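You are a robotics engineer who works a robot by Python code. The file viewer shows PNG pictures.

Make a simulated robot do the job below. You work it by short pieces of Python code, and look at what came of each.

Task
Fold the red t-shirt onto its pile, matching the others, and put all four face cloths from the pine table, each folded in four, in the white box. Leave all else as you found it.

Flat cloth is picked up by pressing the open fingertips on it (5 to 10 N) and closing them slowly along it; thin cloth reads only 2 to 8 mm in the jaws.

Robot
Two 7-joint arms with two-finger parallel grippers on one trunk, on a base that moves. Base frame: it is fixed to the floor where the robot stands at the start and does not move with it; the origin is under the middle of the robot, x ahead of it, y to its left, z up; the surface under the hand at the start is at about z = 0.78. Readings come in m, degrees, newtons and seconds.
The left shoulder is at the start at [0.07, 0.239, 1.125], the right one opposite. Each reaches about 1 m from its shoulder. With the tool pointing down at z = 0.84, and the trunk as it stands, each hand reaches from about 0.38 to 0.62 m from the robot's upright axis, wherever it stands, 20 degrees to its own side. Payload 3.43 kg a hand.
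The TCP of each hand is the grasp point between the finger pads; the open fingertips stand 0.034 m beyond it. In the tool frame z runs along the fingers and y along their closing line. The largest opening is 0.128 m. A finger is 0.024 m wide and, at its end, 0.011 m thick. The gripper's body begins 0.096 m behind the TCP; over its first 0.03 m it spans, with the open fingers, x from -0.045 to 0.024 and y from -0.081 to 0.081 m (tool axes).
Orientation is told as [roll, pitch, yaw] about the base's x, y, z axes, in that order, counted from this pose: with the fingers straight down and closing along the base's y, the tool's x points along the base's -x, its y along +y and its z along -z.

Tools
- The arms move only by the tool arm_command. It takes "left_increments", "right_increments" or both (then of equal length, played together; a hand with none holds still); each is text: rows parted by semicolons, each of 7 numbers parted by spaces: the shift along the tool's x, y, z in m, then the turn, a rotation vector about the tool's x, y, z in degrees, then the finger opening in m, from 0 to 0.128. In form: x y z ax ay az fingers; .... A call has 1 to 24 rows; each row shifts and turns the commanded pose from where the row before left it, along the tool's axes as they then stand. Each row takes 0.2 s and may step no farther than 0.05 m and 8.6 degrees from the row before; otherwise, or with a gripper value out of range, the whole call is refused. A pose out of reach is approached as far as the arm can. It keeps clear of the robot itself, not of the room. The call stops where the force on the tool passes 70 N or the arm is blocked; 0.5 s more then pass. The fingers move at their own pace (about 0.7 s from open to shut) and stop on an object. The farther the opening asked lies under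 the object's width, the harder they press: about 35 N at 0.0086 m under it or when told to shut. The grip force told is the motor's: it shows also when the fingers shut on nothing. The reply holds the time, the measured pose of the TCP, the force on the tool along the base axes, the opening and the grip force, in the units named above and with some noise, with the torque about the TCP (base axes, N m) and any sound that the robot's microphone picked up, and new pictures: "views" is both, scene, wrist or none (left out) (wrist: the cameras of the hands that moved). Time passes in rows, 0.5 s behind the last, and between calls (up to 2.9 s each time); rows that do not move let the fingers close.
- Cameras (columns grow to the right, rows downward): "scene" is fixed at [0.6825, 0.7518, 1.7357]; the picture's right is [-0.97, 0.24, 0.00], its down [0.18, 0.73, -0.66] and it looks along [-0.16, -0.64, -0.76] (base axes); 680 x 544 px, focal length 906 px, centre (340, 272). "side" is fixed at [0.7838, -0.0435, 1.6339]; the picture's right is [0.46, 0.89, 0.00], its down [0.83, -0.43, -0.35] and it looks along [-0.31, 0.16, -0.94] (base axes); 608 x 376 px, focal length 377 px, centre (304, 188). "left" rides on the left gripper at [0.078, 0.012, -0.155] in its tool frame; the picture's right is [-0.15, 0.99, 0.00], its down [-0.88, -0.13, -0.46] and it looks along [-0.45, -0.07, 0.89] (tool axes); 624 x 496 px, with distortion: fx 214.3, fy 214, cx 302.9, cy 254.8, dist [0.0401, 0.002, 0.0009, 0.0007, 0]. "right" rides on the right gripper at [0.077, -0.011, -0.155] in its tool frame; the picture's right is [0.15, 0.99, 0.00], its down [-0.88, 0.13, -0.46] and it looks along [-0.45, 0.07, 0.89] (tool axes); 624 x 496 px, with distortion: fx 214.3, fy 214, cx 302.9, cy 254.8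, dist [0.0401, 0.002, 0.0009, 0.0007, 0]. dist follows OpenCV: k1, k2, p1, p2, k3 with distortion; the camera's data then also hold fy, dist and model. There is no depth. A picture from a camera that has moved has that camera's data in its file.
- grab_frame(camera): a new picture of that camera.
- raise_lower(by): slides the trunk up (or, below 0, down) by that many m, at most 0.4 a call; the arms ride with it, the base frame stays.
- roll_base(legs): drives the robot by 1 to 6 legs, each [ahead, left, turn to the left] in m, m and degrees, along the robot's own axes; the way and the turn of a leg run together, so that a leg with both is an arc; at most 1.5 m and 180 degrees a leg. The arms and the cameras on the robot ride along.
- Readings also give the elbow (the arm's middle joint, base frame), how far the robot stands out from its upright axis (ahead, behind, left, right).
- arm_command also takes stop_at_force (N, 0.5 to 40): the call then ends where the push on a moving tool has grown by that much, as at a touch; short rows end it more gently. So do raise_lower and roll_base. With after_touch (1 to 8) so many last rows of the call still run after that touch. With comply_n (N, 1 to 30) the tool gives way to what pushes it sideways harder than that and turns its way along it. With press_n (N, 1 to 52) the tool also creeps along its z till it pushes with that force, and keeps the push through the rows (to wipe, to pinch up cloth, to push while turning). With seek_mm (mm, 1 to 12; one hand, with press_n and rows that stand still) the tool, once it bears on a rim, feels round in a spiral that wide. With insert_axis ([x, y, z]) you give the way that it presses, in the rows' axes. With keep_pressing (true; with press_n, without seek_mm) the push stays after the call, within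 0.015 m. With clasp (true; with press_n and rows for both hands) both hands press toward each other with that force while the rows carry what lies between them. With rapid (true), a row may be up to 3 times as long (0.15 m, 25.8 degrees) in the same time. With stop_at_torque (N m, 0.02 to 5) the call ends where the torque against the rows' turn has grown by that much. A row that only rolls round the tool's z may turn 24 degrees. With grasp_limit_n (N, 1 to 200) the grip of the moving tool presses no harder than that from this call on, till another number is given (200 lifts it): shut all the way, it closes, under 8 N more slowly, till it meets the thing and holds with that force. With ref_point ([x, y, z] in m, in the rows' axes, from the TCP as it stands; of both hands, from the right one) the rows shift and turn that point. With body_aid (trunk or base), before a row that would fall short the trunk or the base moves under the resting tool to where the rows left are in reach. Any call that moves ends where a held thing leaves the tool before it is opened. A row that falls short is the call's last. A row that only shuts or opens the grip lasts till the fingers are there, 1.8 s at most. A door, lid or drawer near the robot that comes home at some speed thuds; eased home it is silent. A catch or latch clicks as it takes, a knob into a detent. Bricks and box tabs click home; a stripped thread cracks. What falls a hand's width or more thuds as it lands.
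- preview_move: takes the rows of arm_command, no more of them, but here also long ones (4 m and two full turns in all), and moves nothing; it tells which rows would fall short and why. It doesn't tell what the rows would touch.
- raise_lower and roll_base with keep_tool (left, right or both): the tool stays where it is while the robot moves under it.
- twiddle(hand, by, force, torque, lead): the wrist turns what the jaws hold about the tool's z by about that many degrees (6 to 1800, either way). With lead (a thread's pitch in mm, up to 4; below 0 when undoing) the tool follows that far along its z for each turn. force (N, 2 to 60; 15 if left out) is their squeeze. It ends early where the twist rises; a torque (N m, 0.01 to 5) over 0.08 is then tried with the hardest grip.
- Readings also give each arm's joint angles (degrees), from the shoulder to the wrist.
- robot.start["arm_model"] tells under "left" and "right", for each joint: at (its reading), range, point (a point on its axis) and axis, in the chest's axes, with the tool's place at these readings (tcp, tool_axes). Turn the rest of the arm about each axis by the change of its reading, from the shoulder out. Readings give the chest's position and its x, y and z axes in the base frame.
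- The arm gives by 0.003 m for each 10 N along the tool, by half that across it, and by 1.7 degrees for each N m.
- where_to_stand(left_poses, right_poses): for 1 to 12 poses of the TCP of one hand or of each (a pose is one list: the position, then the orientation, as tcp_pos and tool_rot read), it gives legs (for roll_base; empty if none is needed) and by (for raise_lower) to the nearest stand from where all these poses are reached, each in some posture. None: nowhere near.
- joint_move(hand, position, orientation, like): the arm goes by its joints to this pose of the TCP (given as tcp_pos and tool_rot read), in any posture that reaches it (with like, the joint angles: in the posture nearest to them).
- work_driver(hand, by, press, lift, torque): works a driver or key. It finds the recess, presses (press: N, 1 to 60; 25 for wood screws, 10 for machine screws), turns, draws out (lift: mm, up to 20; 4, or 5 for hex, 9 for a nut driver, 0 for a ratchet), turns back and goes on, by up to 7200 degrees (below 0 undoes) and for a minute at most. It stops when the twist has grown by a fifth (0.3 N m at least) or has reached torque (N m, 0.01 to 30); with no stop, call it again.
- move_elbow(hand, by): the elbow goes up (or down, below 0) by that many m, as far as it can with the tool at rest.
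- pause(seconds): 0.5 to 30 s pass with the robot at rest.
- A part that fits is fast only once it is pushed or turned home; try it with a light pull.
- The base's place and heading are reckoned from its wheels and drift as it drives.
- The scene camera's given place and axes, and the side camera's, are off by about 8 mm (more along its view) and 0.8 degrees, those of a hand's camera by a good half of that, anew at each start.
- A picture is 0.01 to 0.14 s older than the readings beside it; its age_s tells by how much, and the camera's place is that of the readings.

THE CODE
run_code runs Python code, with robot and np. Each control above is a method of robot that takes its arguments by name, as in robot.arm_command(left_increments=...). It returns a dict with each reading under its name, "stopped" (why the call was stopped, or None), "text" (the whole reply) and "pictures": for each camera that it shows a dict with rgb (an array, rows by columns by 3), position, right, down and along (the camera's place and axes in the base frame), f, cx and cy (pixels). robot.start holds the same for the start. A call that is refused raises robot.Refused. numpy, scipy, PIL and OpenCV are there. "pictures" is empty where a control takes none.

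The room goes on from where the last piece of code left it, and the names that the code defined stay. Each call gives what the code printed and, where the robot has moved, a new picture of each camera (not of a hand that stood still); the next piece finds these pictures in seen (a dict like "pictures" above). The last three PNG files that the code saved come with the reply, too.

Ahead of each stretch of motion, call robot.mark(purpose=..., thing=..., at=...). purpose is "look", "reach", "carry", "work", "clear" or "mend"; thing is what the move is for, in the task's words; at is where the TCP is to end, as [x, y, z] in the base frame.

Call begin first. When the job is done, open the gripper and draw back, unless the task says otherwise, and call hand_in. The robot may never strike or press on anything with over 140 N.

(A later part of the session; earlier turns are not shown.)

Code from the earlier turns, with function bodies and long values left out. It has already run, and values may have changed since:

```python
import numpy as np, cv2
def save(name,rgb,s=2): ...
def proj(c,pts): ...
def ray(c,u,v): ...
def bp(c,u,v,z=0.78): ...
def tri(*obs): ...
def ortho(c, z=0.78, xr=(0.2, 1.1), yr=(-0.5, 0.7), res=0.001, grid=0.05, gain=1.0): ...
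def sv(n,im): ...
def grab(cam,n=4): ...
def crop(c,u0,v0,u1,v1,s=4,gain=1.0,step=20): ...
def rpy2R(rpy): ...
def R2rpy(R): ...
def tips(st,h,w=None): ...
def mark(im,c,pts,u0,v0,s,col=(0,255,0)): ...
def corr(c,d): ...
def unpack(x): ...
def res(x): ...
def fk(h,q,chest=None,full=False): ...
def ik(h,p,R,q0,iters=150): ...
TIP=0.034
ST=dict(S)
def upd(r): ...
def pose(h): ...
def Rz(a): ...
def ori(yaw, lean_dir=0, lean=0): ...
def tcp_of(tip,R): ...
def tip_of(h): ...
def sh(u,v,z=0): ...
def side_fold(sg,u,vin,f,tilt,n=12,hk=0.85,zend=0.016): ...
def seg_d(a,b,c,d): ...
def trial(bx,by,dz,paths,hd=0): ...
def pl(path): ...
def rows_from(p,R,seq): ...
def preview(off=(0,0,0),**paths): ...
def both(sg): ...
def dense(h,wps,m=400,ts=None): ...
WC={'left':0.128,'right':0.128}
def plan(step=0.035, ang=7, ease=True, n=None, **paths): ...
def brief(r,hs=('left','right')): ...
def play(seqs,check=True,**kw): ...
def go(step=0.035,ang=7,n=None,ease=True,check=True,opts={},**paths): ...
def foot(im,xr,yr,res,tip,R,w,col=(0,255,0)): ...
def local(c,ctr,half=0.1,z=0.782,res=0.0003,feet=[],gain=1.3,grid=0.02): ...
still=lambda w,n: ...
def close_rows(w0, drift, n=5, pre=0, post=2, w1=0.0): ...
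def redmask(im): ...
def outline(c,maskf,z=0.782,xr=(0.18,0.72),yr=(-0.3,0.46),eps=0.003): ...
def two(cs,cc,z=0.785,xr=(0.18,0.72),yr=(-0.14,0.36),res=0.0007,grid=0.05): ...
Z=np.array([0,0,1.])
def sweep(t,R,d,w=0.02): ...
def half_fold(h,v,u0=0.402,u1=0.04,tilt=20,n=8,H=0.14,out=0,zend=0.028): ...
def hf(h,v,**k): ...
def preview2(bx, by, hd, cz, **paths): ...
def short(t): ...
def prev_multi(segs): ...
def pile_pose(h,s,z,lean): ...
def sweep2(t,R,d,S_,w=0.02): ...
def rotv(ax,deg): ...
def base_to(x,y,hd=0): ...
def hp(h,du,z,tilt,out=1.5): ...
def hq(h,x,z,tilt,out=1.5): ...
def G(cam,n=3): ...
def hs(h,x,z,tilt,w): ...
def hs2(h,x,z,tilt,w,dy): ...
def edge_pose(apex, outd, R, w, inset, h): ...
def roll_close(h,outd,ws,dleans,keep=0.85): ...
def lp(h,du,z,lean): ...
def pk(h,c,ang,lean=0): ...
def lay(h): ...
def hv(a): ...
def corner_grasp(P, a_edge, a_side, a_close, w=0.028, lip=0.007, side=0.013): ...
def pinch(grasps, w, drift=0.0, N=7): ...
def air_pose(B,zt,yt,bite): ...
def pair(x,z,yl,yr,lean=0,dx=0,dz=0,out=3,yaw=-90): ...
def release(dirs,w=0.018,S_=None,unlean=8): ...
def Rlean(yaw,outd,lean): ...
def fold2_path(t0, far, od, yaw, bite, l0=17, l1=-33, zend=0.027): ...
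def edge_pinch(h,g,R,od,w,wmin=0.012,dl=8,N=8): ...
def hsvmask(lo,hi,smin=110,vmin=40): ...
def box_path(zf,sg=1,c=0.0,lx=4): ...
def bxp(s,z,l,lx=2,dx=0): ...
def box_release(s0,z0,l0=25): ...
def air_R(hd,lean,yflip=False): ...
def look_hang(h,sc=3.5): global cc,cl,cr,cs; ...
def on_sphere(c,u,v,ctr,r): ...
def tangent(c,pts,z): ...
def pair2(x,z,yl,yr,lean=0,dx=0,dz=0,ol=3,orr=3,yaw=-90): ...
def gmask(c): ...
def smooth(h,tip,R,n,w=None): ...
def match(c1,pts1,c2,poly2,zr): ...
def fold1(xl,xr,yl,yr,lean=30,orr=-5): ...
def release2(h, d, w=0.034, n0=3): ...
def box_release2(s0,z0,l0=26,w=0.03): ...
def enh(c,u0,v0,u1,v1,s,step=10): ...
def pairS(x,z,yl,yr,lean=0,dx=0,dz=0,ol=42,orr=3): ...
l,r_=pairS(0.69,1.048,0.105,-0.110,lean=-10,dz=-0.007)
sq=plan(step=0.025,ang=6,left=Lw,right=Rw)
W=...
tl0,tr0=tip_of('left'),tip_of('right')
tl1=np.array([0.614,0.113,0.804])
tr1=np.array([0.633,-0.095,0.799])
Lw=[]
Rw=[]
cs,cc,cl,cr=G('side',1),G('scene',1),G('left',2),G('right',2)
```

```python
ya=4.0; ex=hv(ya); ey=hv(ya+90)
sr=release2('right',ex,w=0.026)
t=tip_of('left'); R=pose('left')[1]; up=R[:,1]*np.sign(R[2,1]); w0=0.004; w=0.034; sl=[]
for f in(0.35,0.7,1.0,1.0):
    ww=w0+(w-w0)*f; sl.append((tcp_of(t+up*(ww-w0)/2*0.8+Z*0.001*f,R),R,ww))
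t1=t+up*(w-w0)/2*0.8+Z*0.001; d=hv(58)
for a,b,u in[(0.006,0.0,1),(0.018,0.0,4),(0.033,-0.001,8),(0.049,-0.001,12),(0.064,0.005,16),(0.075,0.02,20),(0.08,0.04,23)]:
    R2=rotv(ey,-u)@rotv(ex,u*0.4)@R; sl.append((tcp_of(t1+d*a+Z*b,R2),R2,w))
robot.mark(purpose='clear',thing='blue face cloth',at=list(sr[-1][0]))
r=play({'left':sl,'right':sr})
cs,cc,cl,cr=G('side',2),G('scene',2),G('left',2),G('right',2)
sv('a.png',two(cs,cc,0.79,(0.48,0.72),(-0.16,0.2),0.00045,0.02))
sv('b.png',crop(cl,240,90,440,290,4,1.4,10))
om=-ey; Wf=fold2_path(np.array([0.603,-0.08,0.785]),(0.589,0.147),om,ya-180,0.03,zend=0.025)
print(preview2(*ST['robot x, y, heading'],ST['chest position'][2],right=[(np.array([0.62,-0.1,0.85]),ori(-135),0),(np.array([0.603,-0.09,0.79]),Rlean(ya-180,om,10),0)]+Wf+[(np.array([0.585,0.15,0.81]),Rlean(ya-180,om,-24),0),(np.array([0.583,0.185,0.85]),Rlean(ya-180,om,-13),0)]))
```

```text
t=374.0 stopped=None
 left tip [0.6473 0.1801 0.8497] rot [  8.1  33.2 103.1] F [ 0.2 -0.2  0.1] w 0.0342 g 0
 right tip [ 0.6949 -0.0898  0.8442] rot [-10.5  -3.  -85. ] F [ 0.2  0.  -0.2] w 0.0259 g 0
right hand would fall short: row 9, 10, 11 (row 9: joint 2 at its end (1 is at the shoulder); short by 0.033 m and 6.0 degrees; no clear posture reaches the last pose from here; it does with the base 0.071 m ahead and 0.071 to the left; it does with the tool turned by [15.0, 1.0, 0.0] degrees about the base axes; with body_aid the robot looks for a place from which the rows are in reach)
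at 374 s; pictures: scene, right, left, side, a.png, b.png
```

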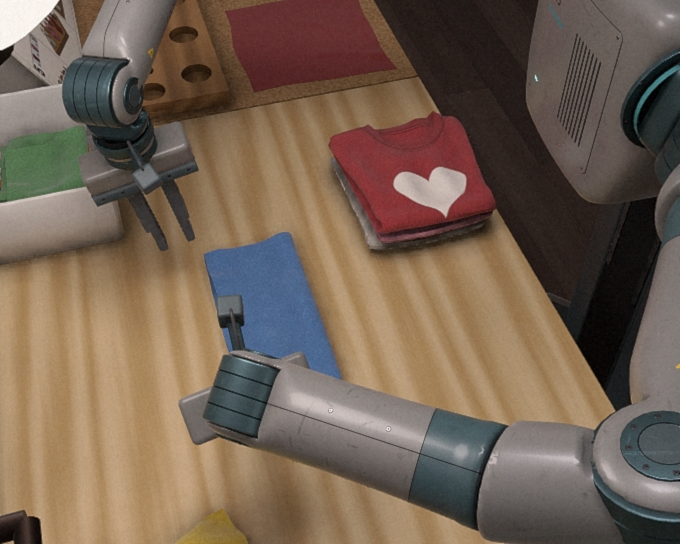

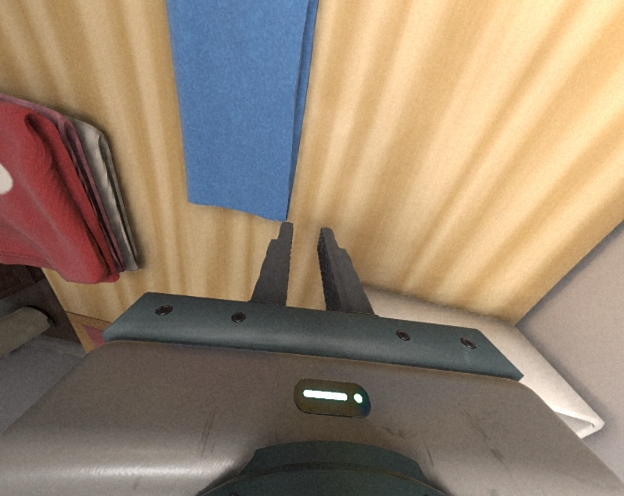

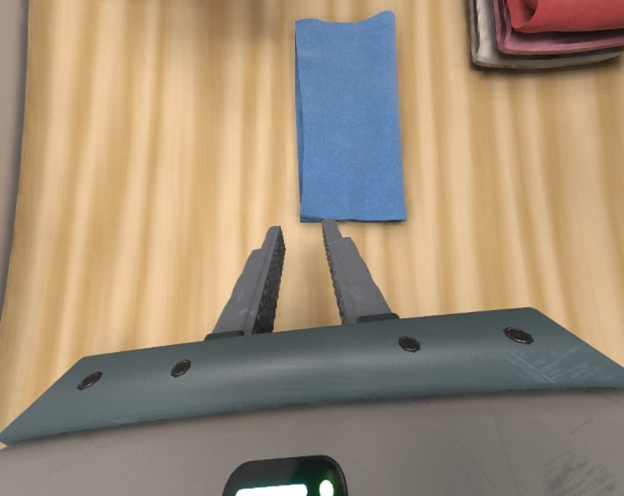

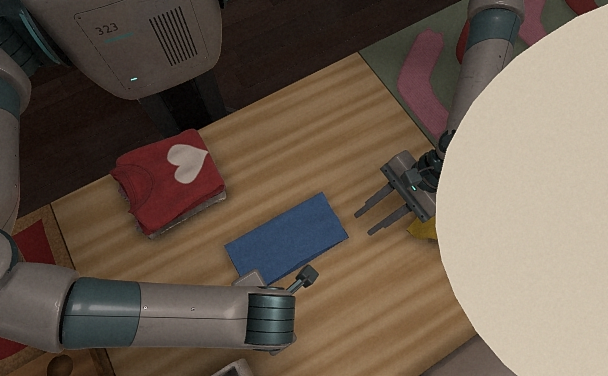

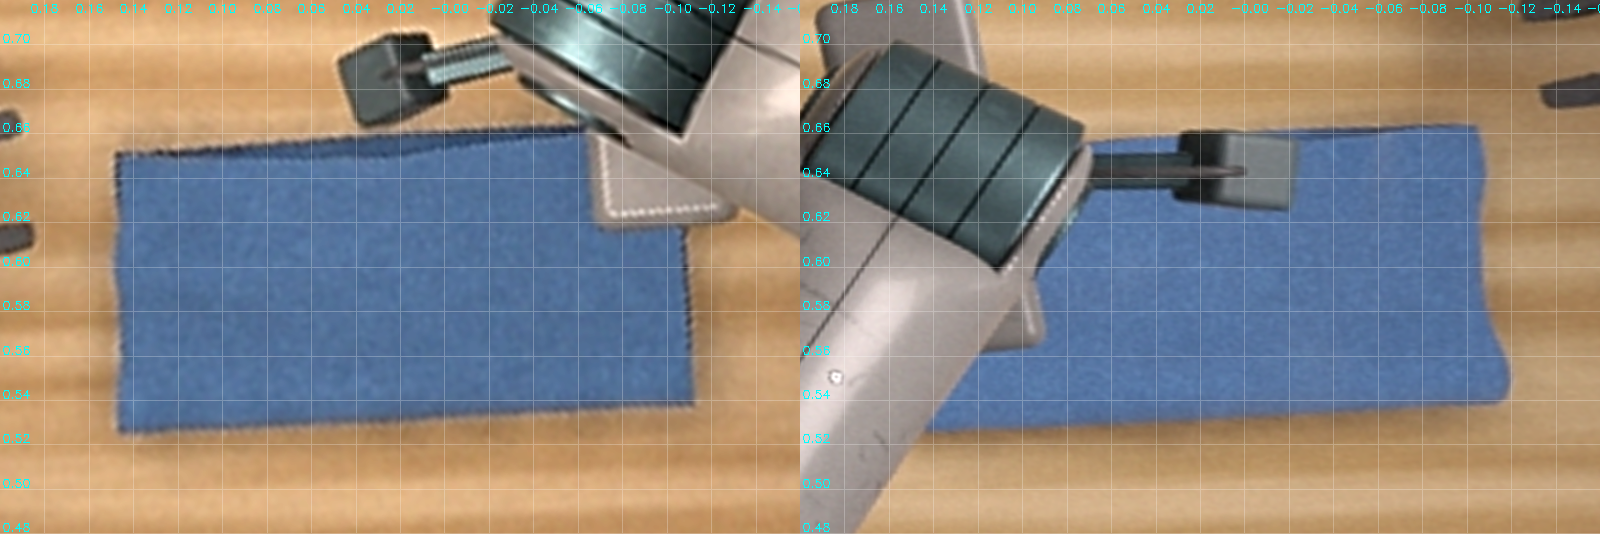

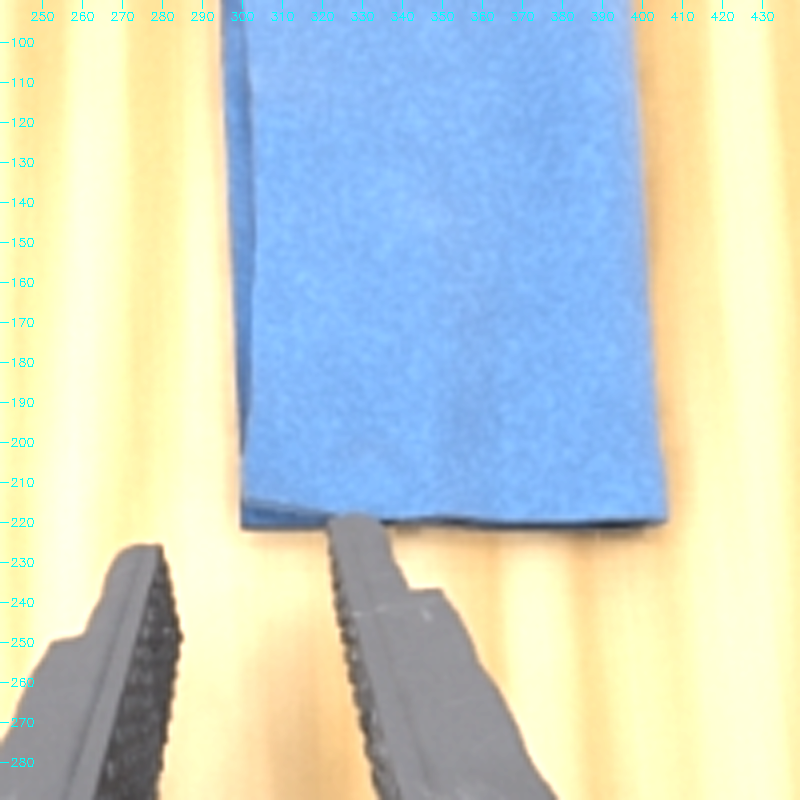

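```python
ya=3.0; ey=hv(ya+90); om=-ey; Re=Rlean(ya,om,9); g=edge_pose(np.array([0.600,-0.107]),om,Re,0.036,0.029,0.008); print(g)
robot.mark(purpose='reach',thing='blue face cloth, end of the strip',at=list(tcp_of(g,Re)))
WC['right']=0.026
r=go(step=0.035,left=[(np.array([0.628,0.09,0.872]),ori(62,90,17),0.036),(np.array([0.608,-0.03,0.865]),ori(25,90,0),0.036),(g+np.array([0,-0.003,0.04]),Re,0.036)],
     right=[(np.array([0.66,-0.19,0.895]),rotv([0,1,0],3)@ori(-115),0.035),(np.array([0.625,-0.29,0.915]),ori(-150),0.042),(np.array([0.605,-0.335,0.915]),Rlean(ya-180,om,3),0.042)])
cs,cc,cl,cr=G('side',2),G('scene',2),G('left',3),G('right',1)
sv('a.png',two(cs,cc,0.788,(0.50,0.72),(-0.16,0.2),0.00045,0.02))
sv('b.png',local(cl,(0.60,-0.08),0.1,0.788,0.0003,feet=[(g,Re,0.036)]))
```

```text
[ 0.5994 -0.0958  0.7852]
t=379.0 stopped=None
 left tip [ 0.5993 -0.0992  0.8252] rot [ 9.1 -0.4  3.2] F [ 0.   0.3 -0.1] w 0.0342 g 0
 right tip [ 0.6046 -0.3349  0.9149] rot [  -2.9    0.2 -177.1] F [0.9 0.5 0.1] w 0.0418 g 0
at 379 s; pictures: scene, right, left, side, a.png, b.png
```

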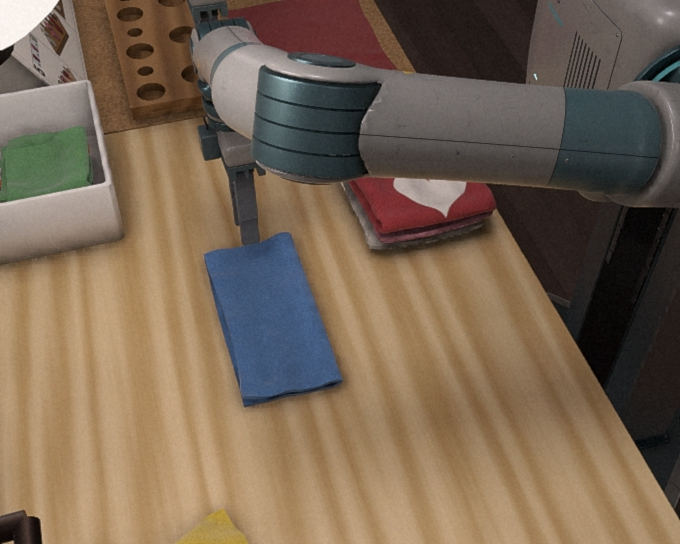

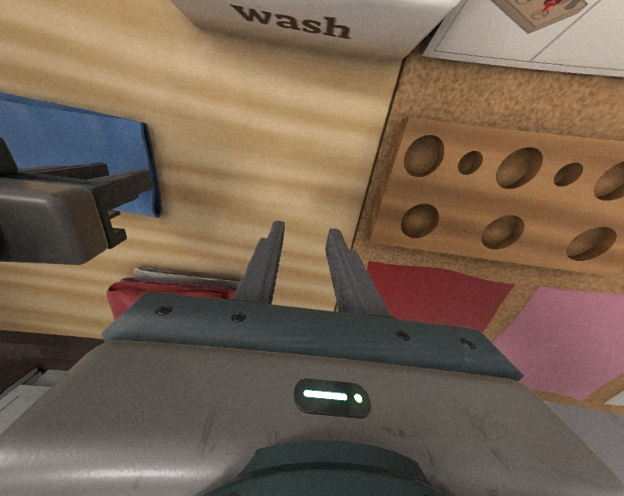

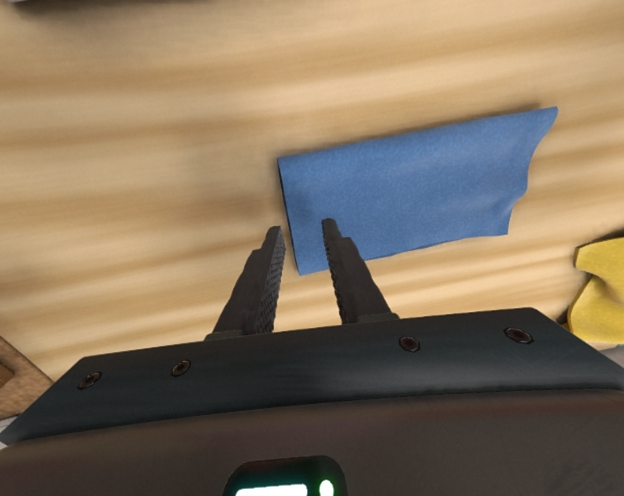

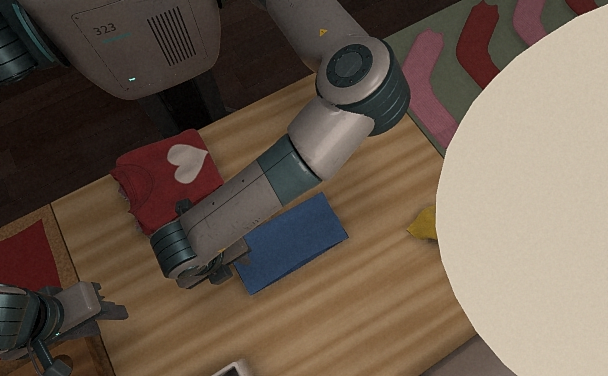

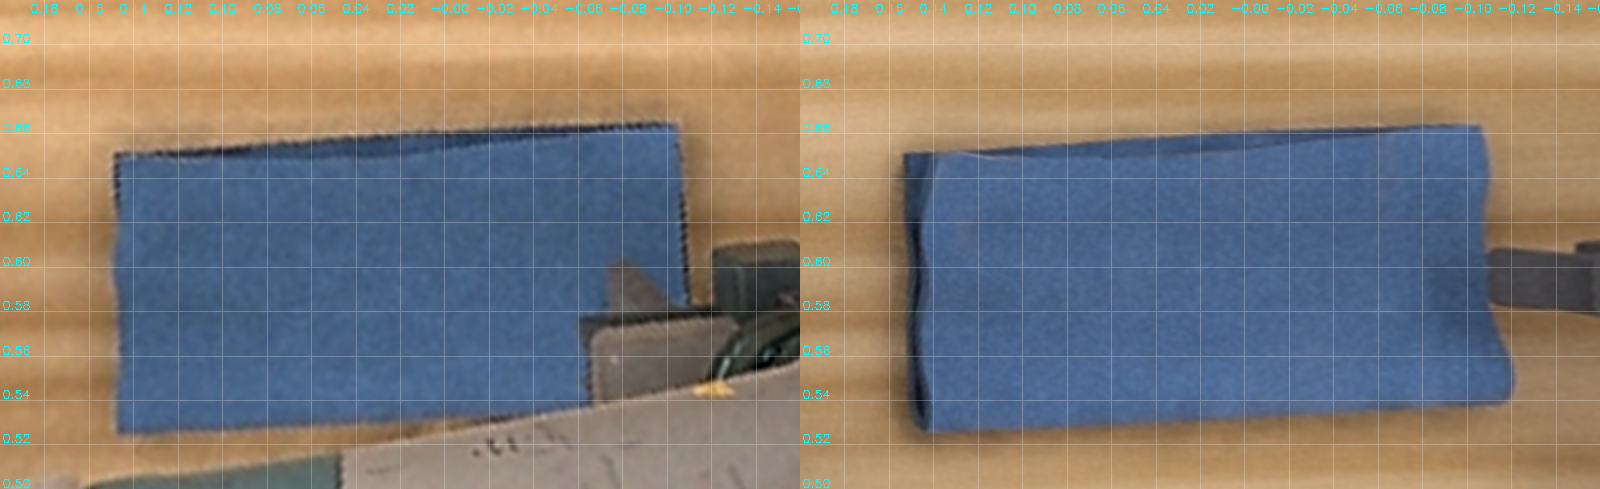

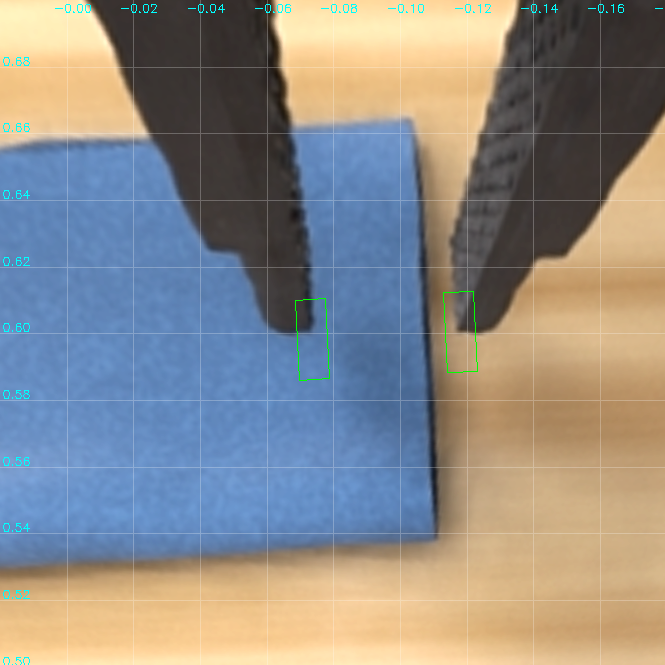

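```python
g=edge_pose(np.array([0.601,-0.108]),om,Re,0.0345,0.0285,0.008)
r=edge_pinch('left',g,Re,om,0.0345)
cs,cl=G('side',2),G('left',2); sv('c.png',np.hstack([crop(cl,230,150,380,300,4,1.4,10),ortho(cs,0.788,(0.48,0.72),(-0.16,0.2),0.0004,0.02,1.6)[:600]]))
if 0.004<ST['left_width']<0.011:
    W=fold2_path(tip_of('left'),(0.589,0.149),om,ya,0.029,zend=0.025)
    robot.mark(purpose='work',thing='blue face cloth, second fold',at=list(tcp_of(W[-1][0],W[-1][1])))
    r=go(step=0.024,left=W)
cs,cc,cl,cr=G('side',2),G('scene',1),G('left',2),G('right',2)
sv('a.png',two(cs,cc,0.795,(0.48,0.70),(-0.06,0.22),0.0004,0.02))
sv('b.png',crop(cl,200,120,400,300,4,1.4,20))
```

```text
t=380.4 stopped=None
 left tip [ 0.6007 -0.0962  0.7912] rot [9.1 0.4 2.9] F [-0.1 -0.1 -0.7] w 0.0342 g 0
t=381.6 stopped=None
 left tip [ 0.601  -0.0957  0.7846] rot [8.8 0.1 2.9] F [-0.1 -1.  10.4] w 0.0342 g 0
t=383.4 stopped=None
 left tip [ 0.6004 -0.0861  0.7847] rot [16.6  0.   2.9] F [-0.4 -3.3  6.4] w 0.0083 g 32
t=387.8 stopped=None
 left tip [0.5903 0.1226 0.803 ] rot [-32.4   0.2   2.9] F [ 0.1 -0.4  1.4] w 0.0065 g 26
at 388 s; pictures: scene, left, side, c.png, a.png, b.png
```

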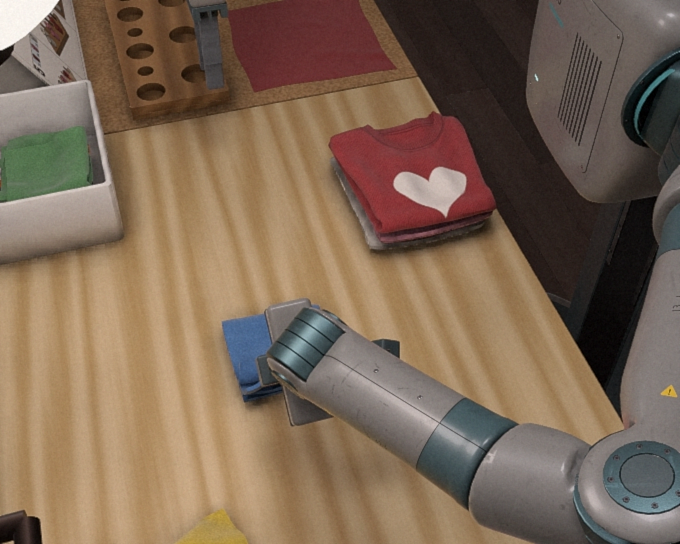

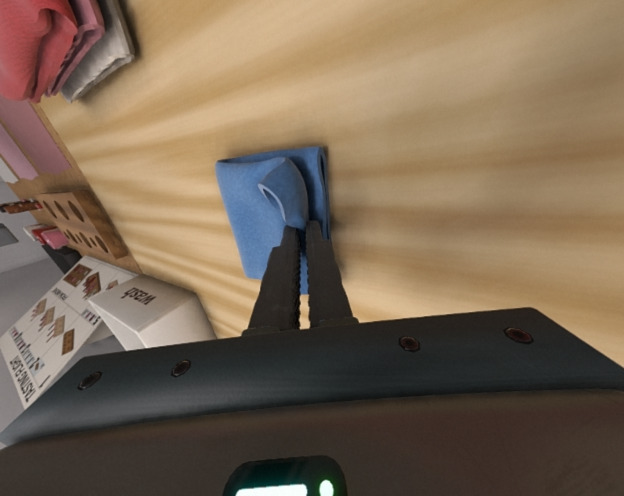

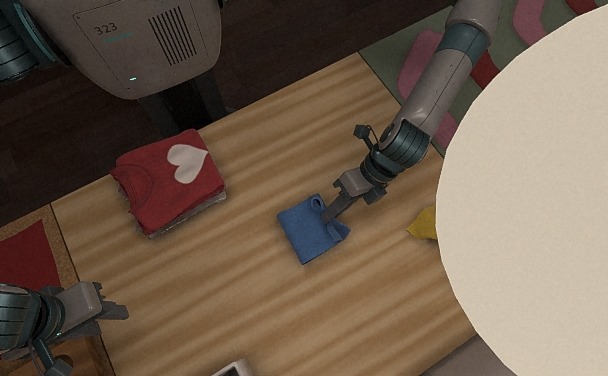

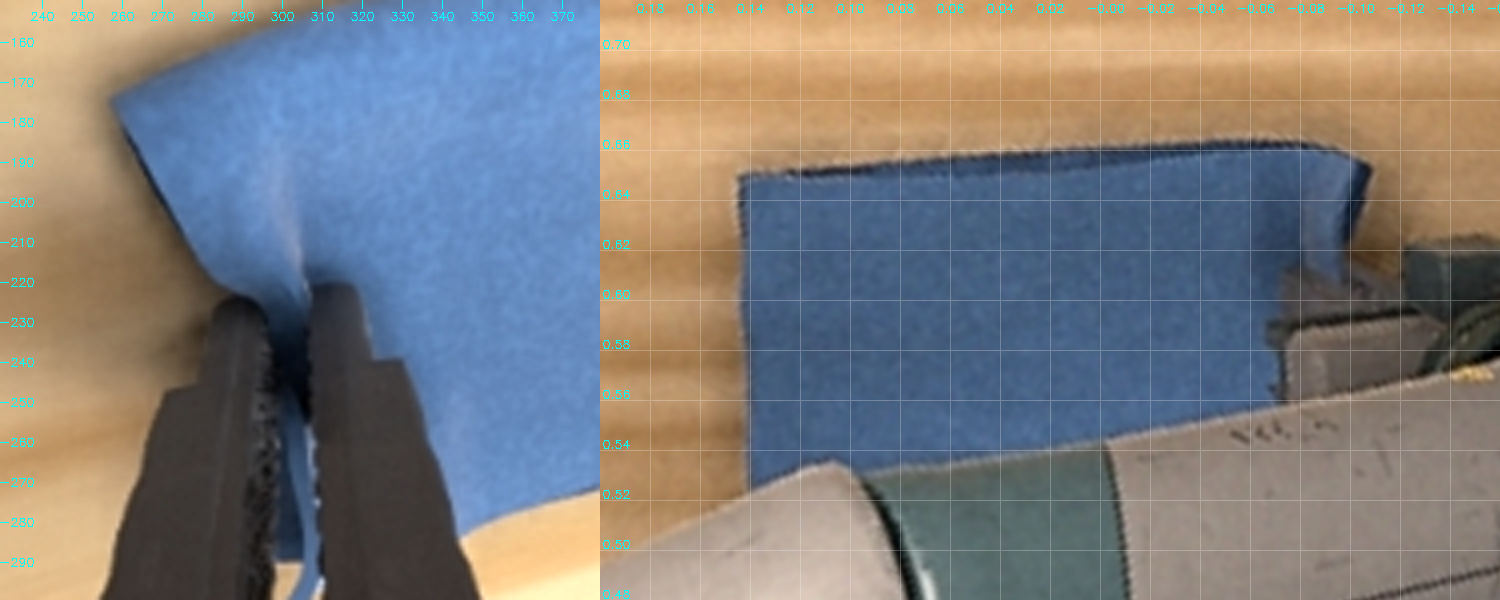

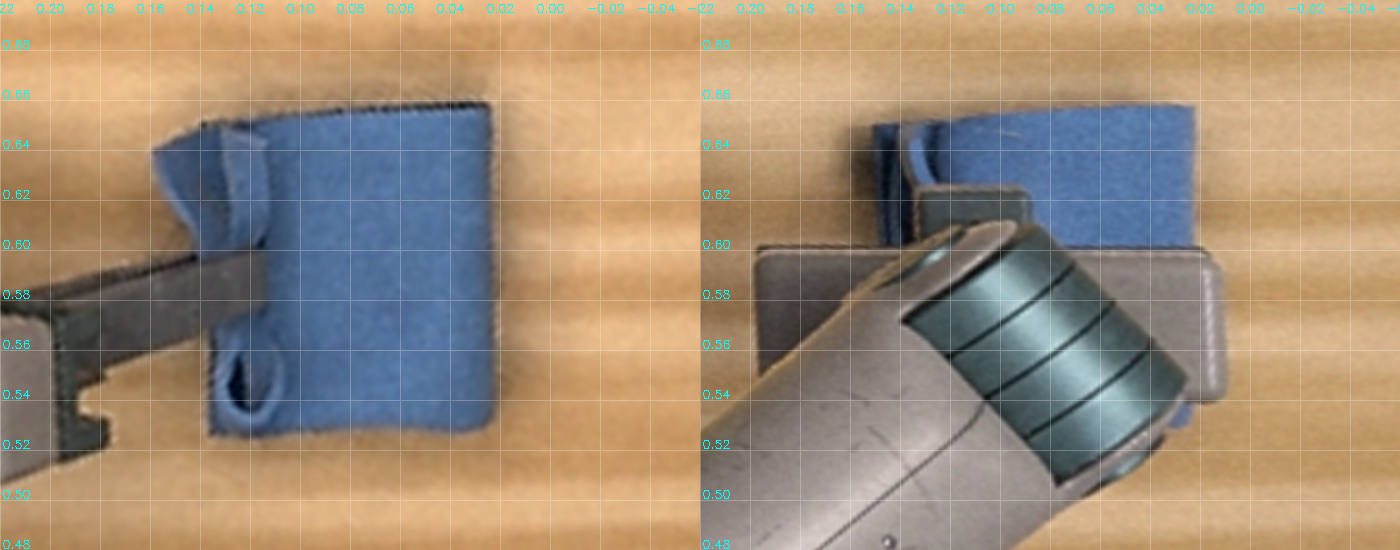

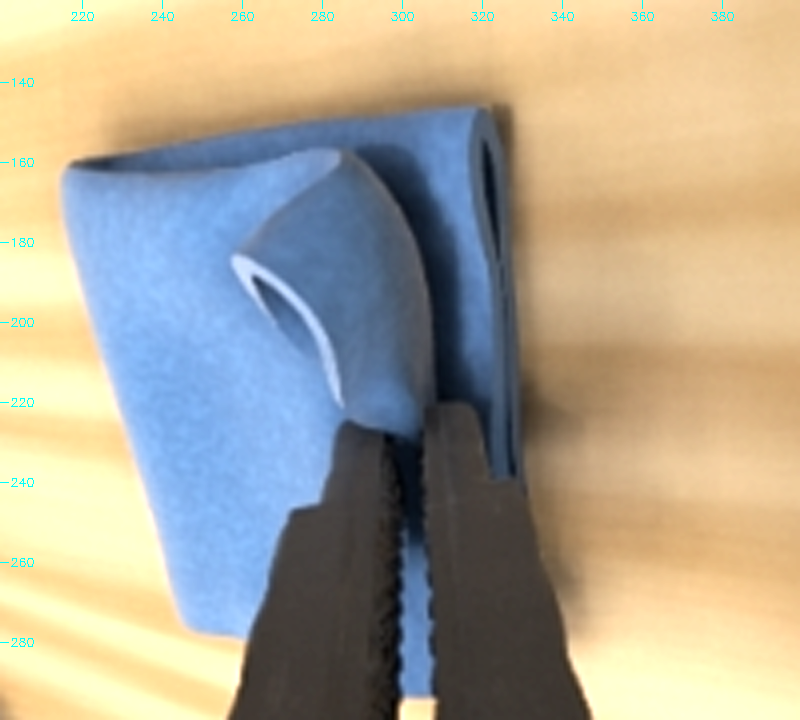

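```python
sq=release2('left',ey,w=0.042)
robot.mark(purpose='clear',thing='blue face cloth',at=list(sq[-1][0]))
r=play({'left':sq})
cs,cc,cl,cr=G('side',2),G('scene',2),G('left',2),G('right',2)
sv('a.png',two(cs,cc,0.795,(0.48,0.70),(-0.06,0.22),0.0004,0.02))
sv('b.png',crop(cl,160,110,360,290,4,1.4,20))
```

```text
t=390.7 stopped=None
 left tip [0.5868 0.1799 0.852 ] rot [-12.7   0.1   3.1] F [ 0.4 -0.6 -0.5] w 0.0415 g 0
at 391 s; pictures: scene, left, side, a.png, b.png
```

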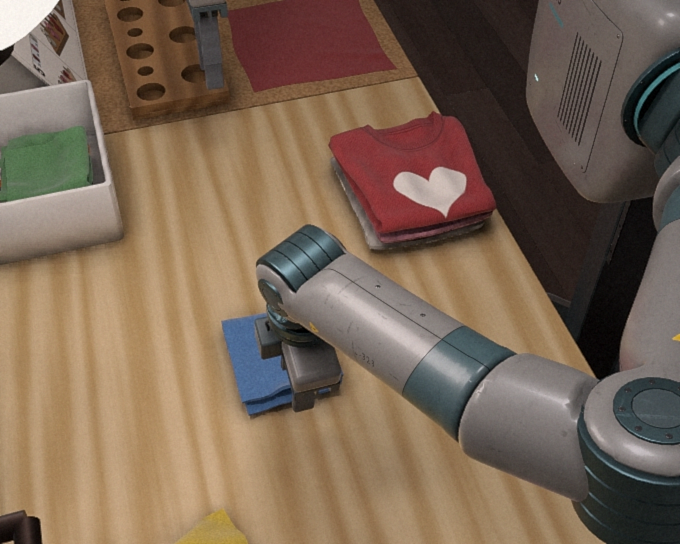

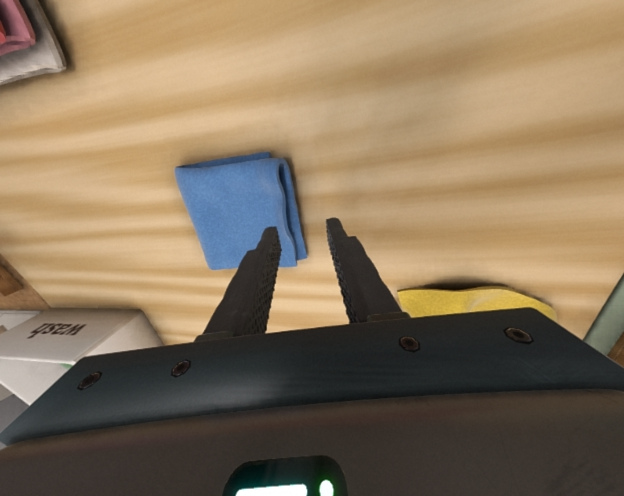

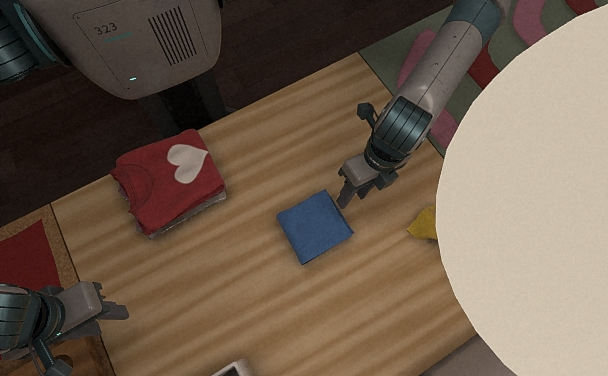

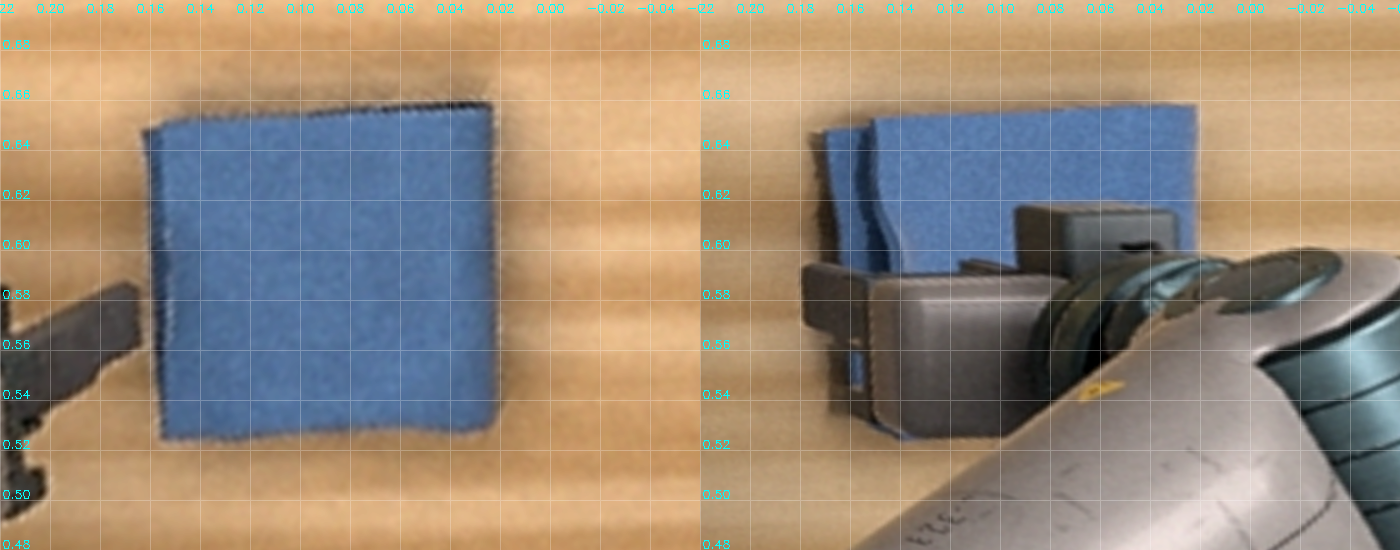

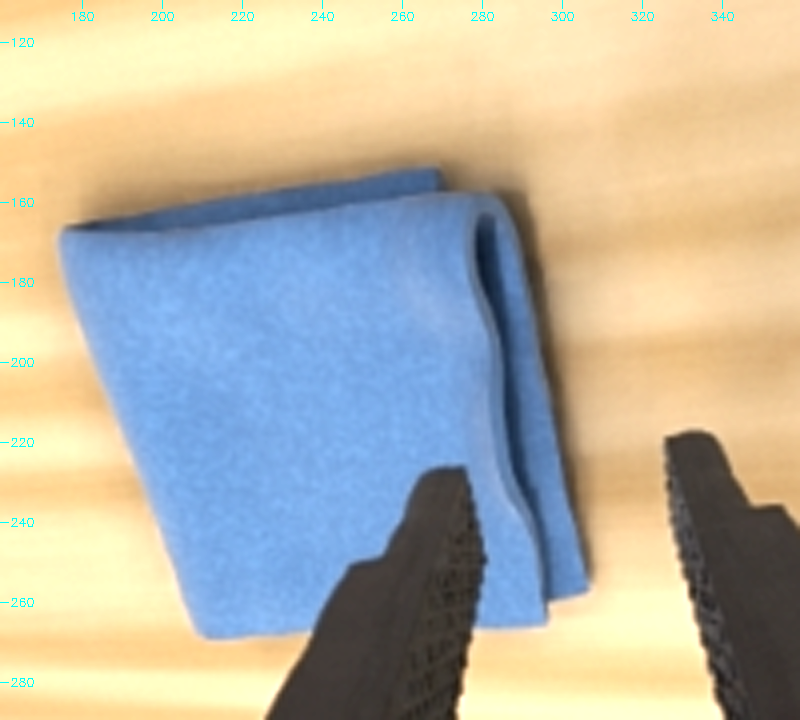

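```python
ya=1.0; om=hv(ya-90); Rp=Rlean(ya-180,om,17); gp=edge_pose(np.array([0.592,0.022]),om,Rp,0.042,0.033,0.015); print(gp)
oy=hv(-77); Ry=Rlean(13,oy,1.5); gy=edge_pose(np.array([0.711,0.284]),oy,Ry,0.036,0.030,0.003); print(gy)
robot.mark(purpose='reach',thing='folded blue face cloth',at=list(tcp_of(gp,Rp)))
r=go(step=0.035,left=[(np.array([0.65,0.245,0.865]),ori(8,90,5),0.038),(gy+np.array([0,-0.004,0.06]),Ry,0.036)],
   right=[(np.array([0.597,-0.12,0.89]),Rlean(ya-180,om,11),0.042),(gp+np.array([0,-0.008,0.05]),Rp,0.042)])
cs,cc,cl,cr=G('side',2),G('scene',2),G('left',4),G('right',2)
sv('a.png',np.hstack([local(cr,(0.592,0.07),0.1,0.795,0.0003,feet=[(gp,Rp,0.042)]),local(cl,(0.715,0.31),0.06,0.785,0.00018,feet=[(gy,Ry,0.036)])]))
sv('b.png',crop(cl,230,130,500,330,5,1.3,20))
```

```text
[0.5918 0.0349 0.7889]
[0.7083 0.2957 0.7825]
t=394.5 stopped=None
 left tip [0.7084 0.2924 0.8422] rot [ 1.7  0.1 13.1] F [-0.2 -0.3  0. ] w 0.0355 g 0
 right tip [0.591  0.0256 0.8382] rot [ -16.9    0.1 -178.8] F [1.4 1.8 0. ] w 0.0418 g 0
at 395 s; pictures: scene, right, left, side, a.png, b.png
```

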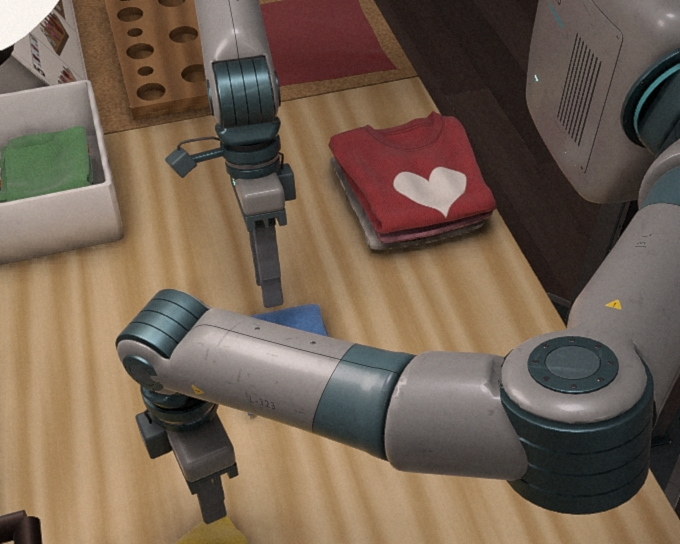

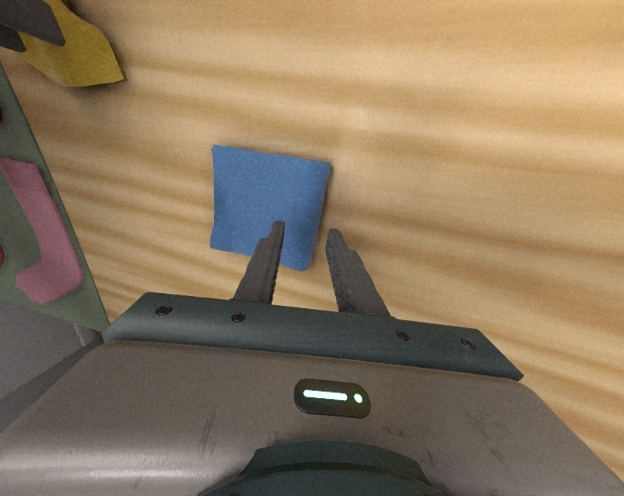

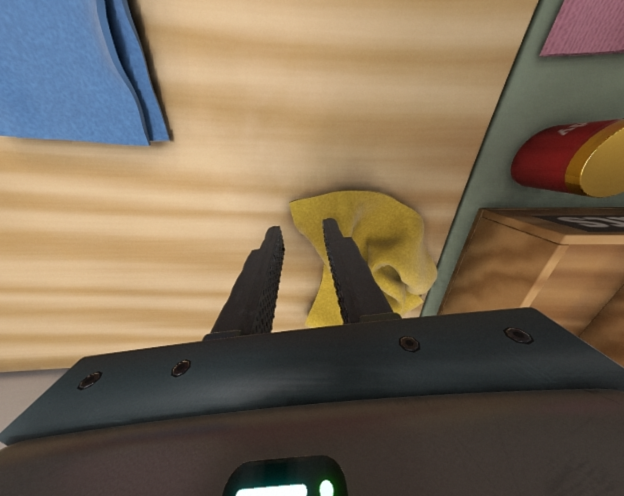

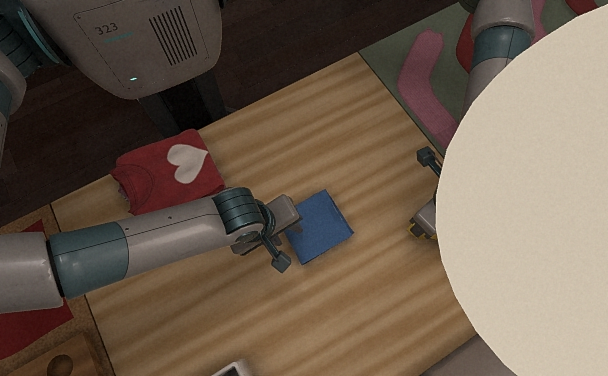

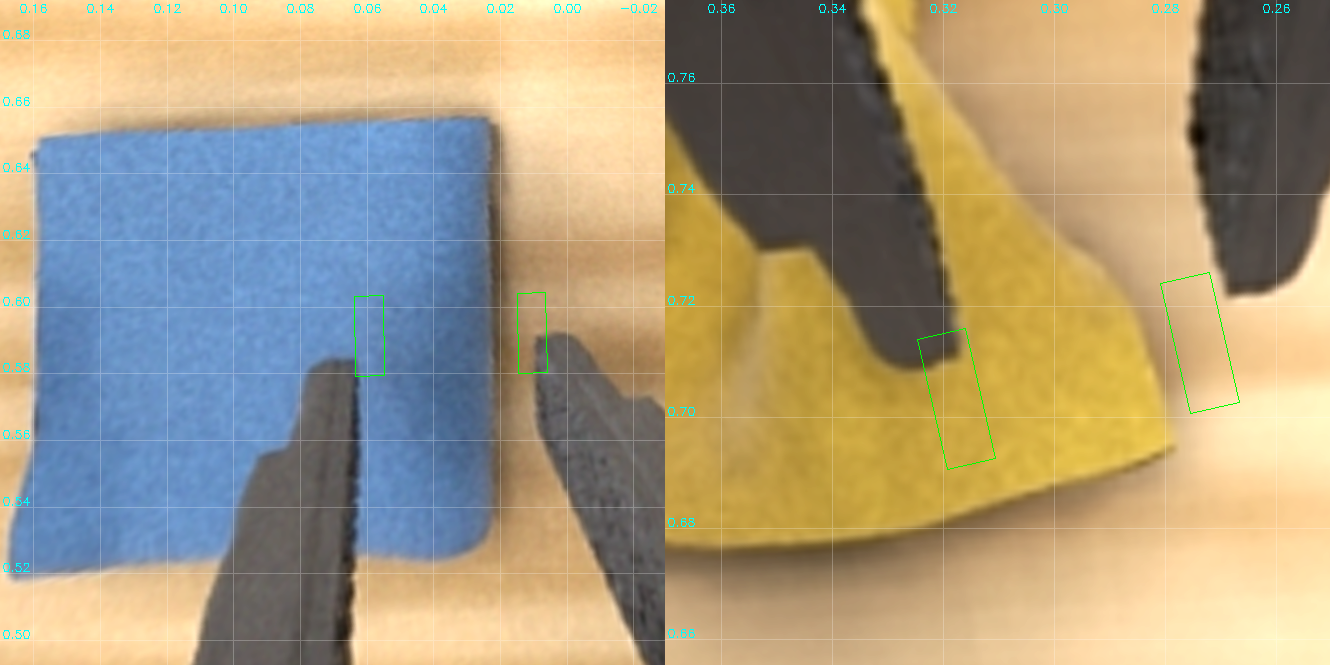

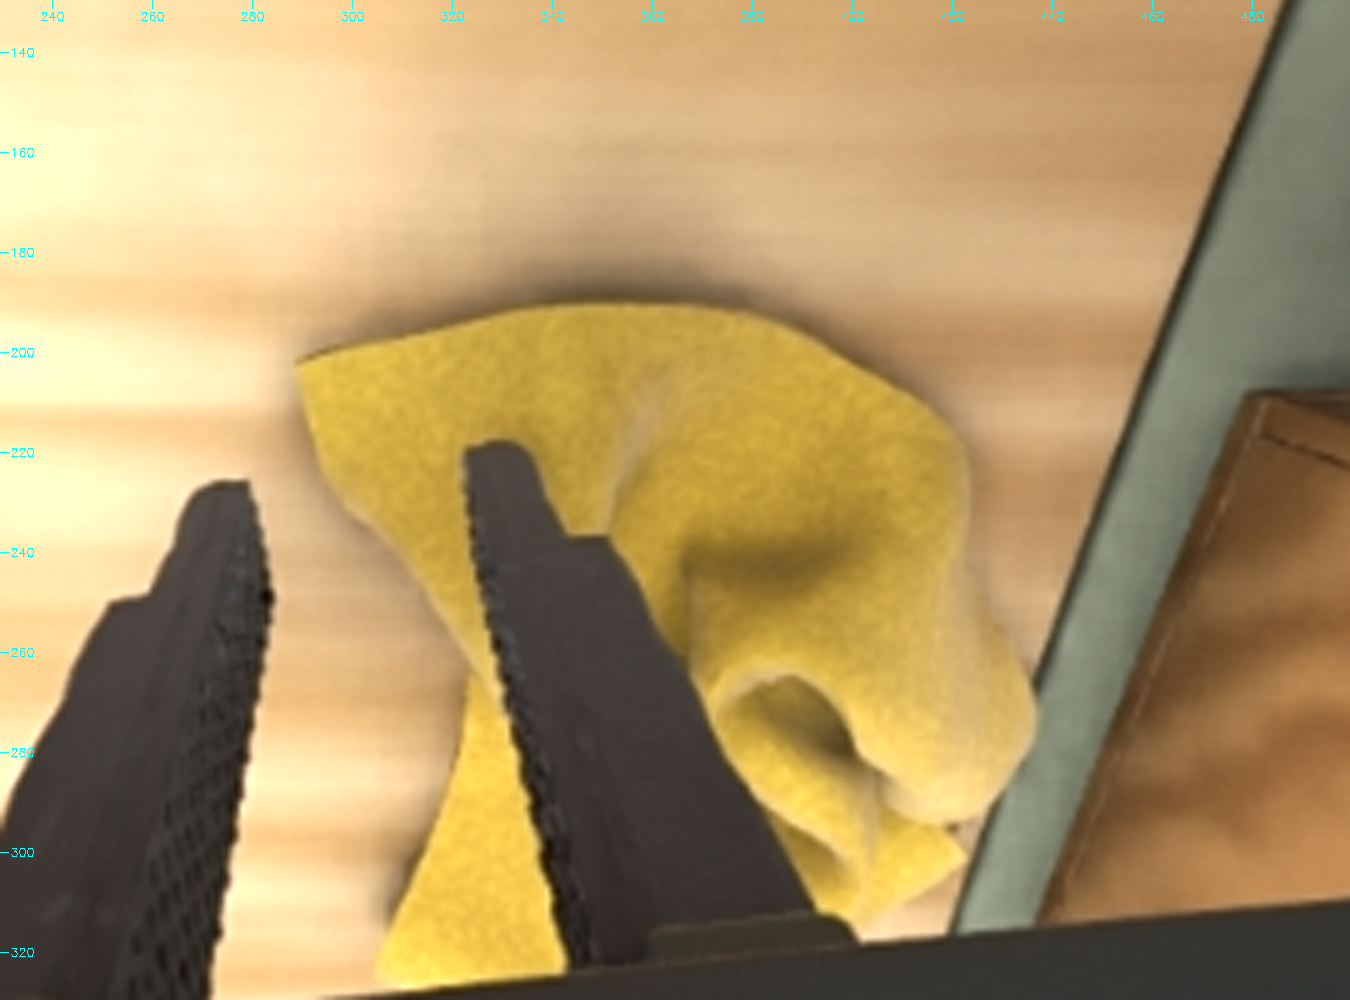

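```python
r=edge_pinch('right',gp,Rp,om,0.042,wmin=0.017,dl=10)
cr=G('right',2); sv('c.png',crop(cr,200,130,380,300,5,1.4,20))
t0=tip_of('right')
if ST['right_width']>0.007:
    robot.mark(purpose='carry',thing='folded blue face cloth to the white box',at=list(tcp_of(*bxp(-0.045,0.99,18,4)[:2])))
    Rw=[(t0+np.array([0,0.012,0.05]),Rlean(-179,om,22),0),(t0+np.array([0.005,0.025,0.125]),Rlean(-175,om,12),0),
        (np.array([0.64,-0.005,0.995]),ori(-135,-45,8),0),(np.array([0.715,-0.125,1.03]),ori(-80,10,6),0),(np.array([0.80,-0.24,1.04]),rotv([0,1,0],-5)@ori(-28,62,9),0),bxp(-0.025,1.03,13,6),bxp(-0.045,0.99,18,4)]
    r=go(step=0.03,ang=7.5,right=Rw)
cs,cc,cr=G('side',1),G('scene',2),G('right',2)
sv('a.png',np.hstack([crop(cc,0,20,170,230,4,1.4,20),crop(cr,190,110,400,320,4,1.4,20)]))
```

```text
t=395.9 stopped=None
 right tip [0.5917 0.0354 0.7952] rot [ -16.9   -0.1 -179.2] F [1.3 2.3 0. ] w 0.0417 g 0
t=397.2 stopped=None
 right tip [0.5918 0.0365 0.7891] rot [ -16.4    0.  -179.3] F [ 0.2 -2.2 10.9] w 0.0418 g 0
t=399.4 stopped=None
 right tip [0.5918 0.0507 0.7898] rot [ -27.2    0.  -179.3] F [2.4 0.4 6.8] w 0.0107 g 33
t=407.2 stopped=None
 right tip [ 0.87   -0.3282  0.9914] rot [-18.1  -4.1   3.8] F [ 0.  -1.9  0.4] w 0.0085 g 26
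at 408 s; pictures: scene, right, side, c.png, a.png
```

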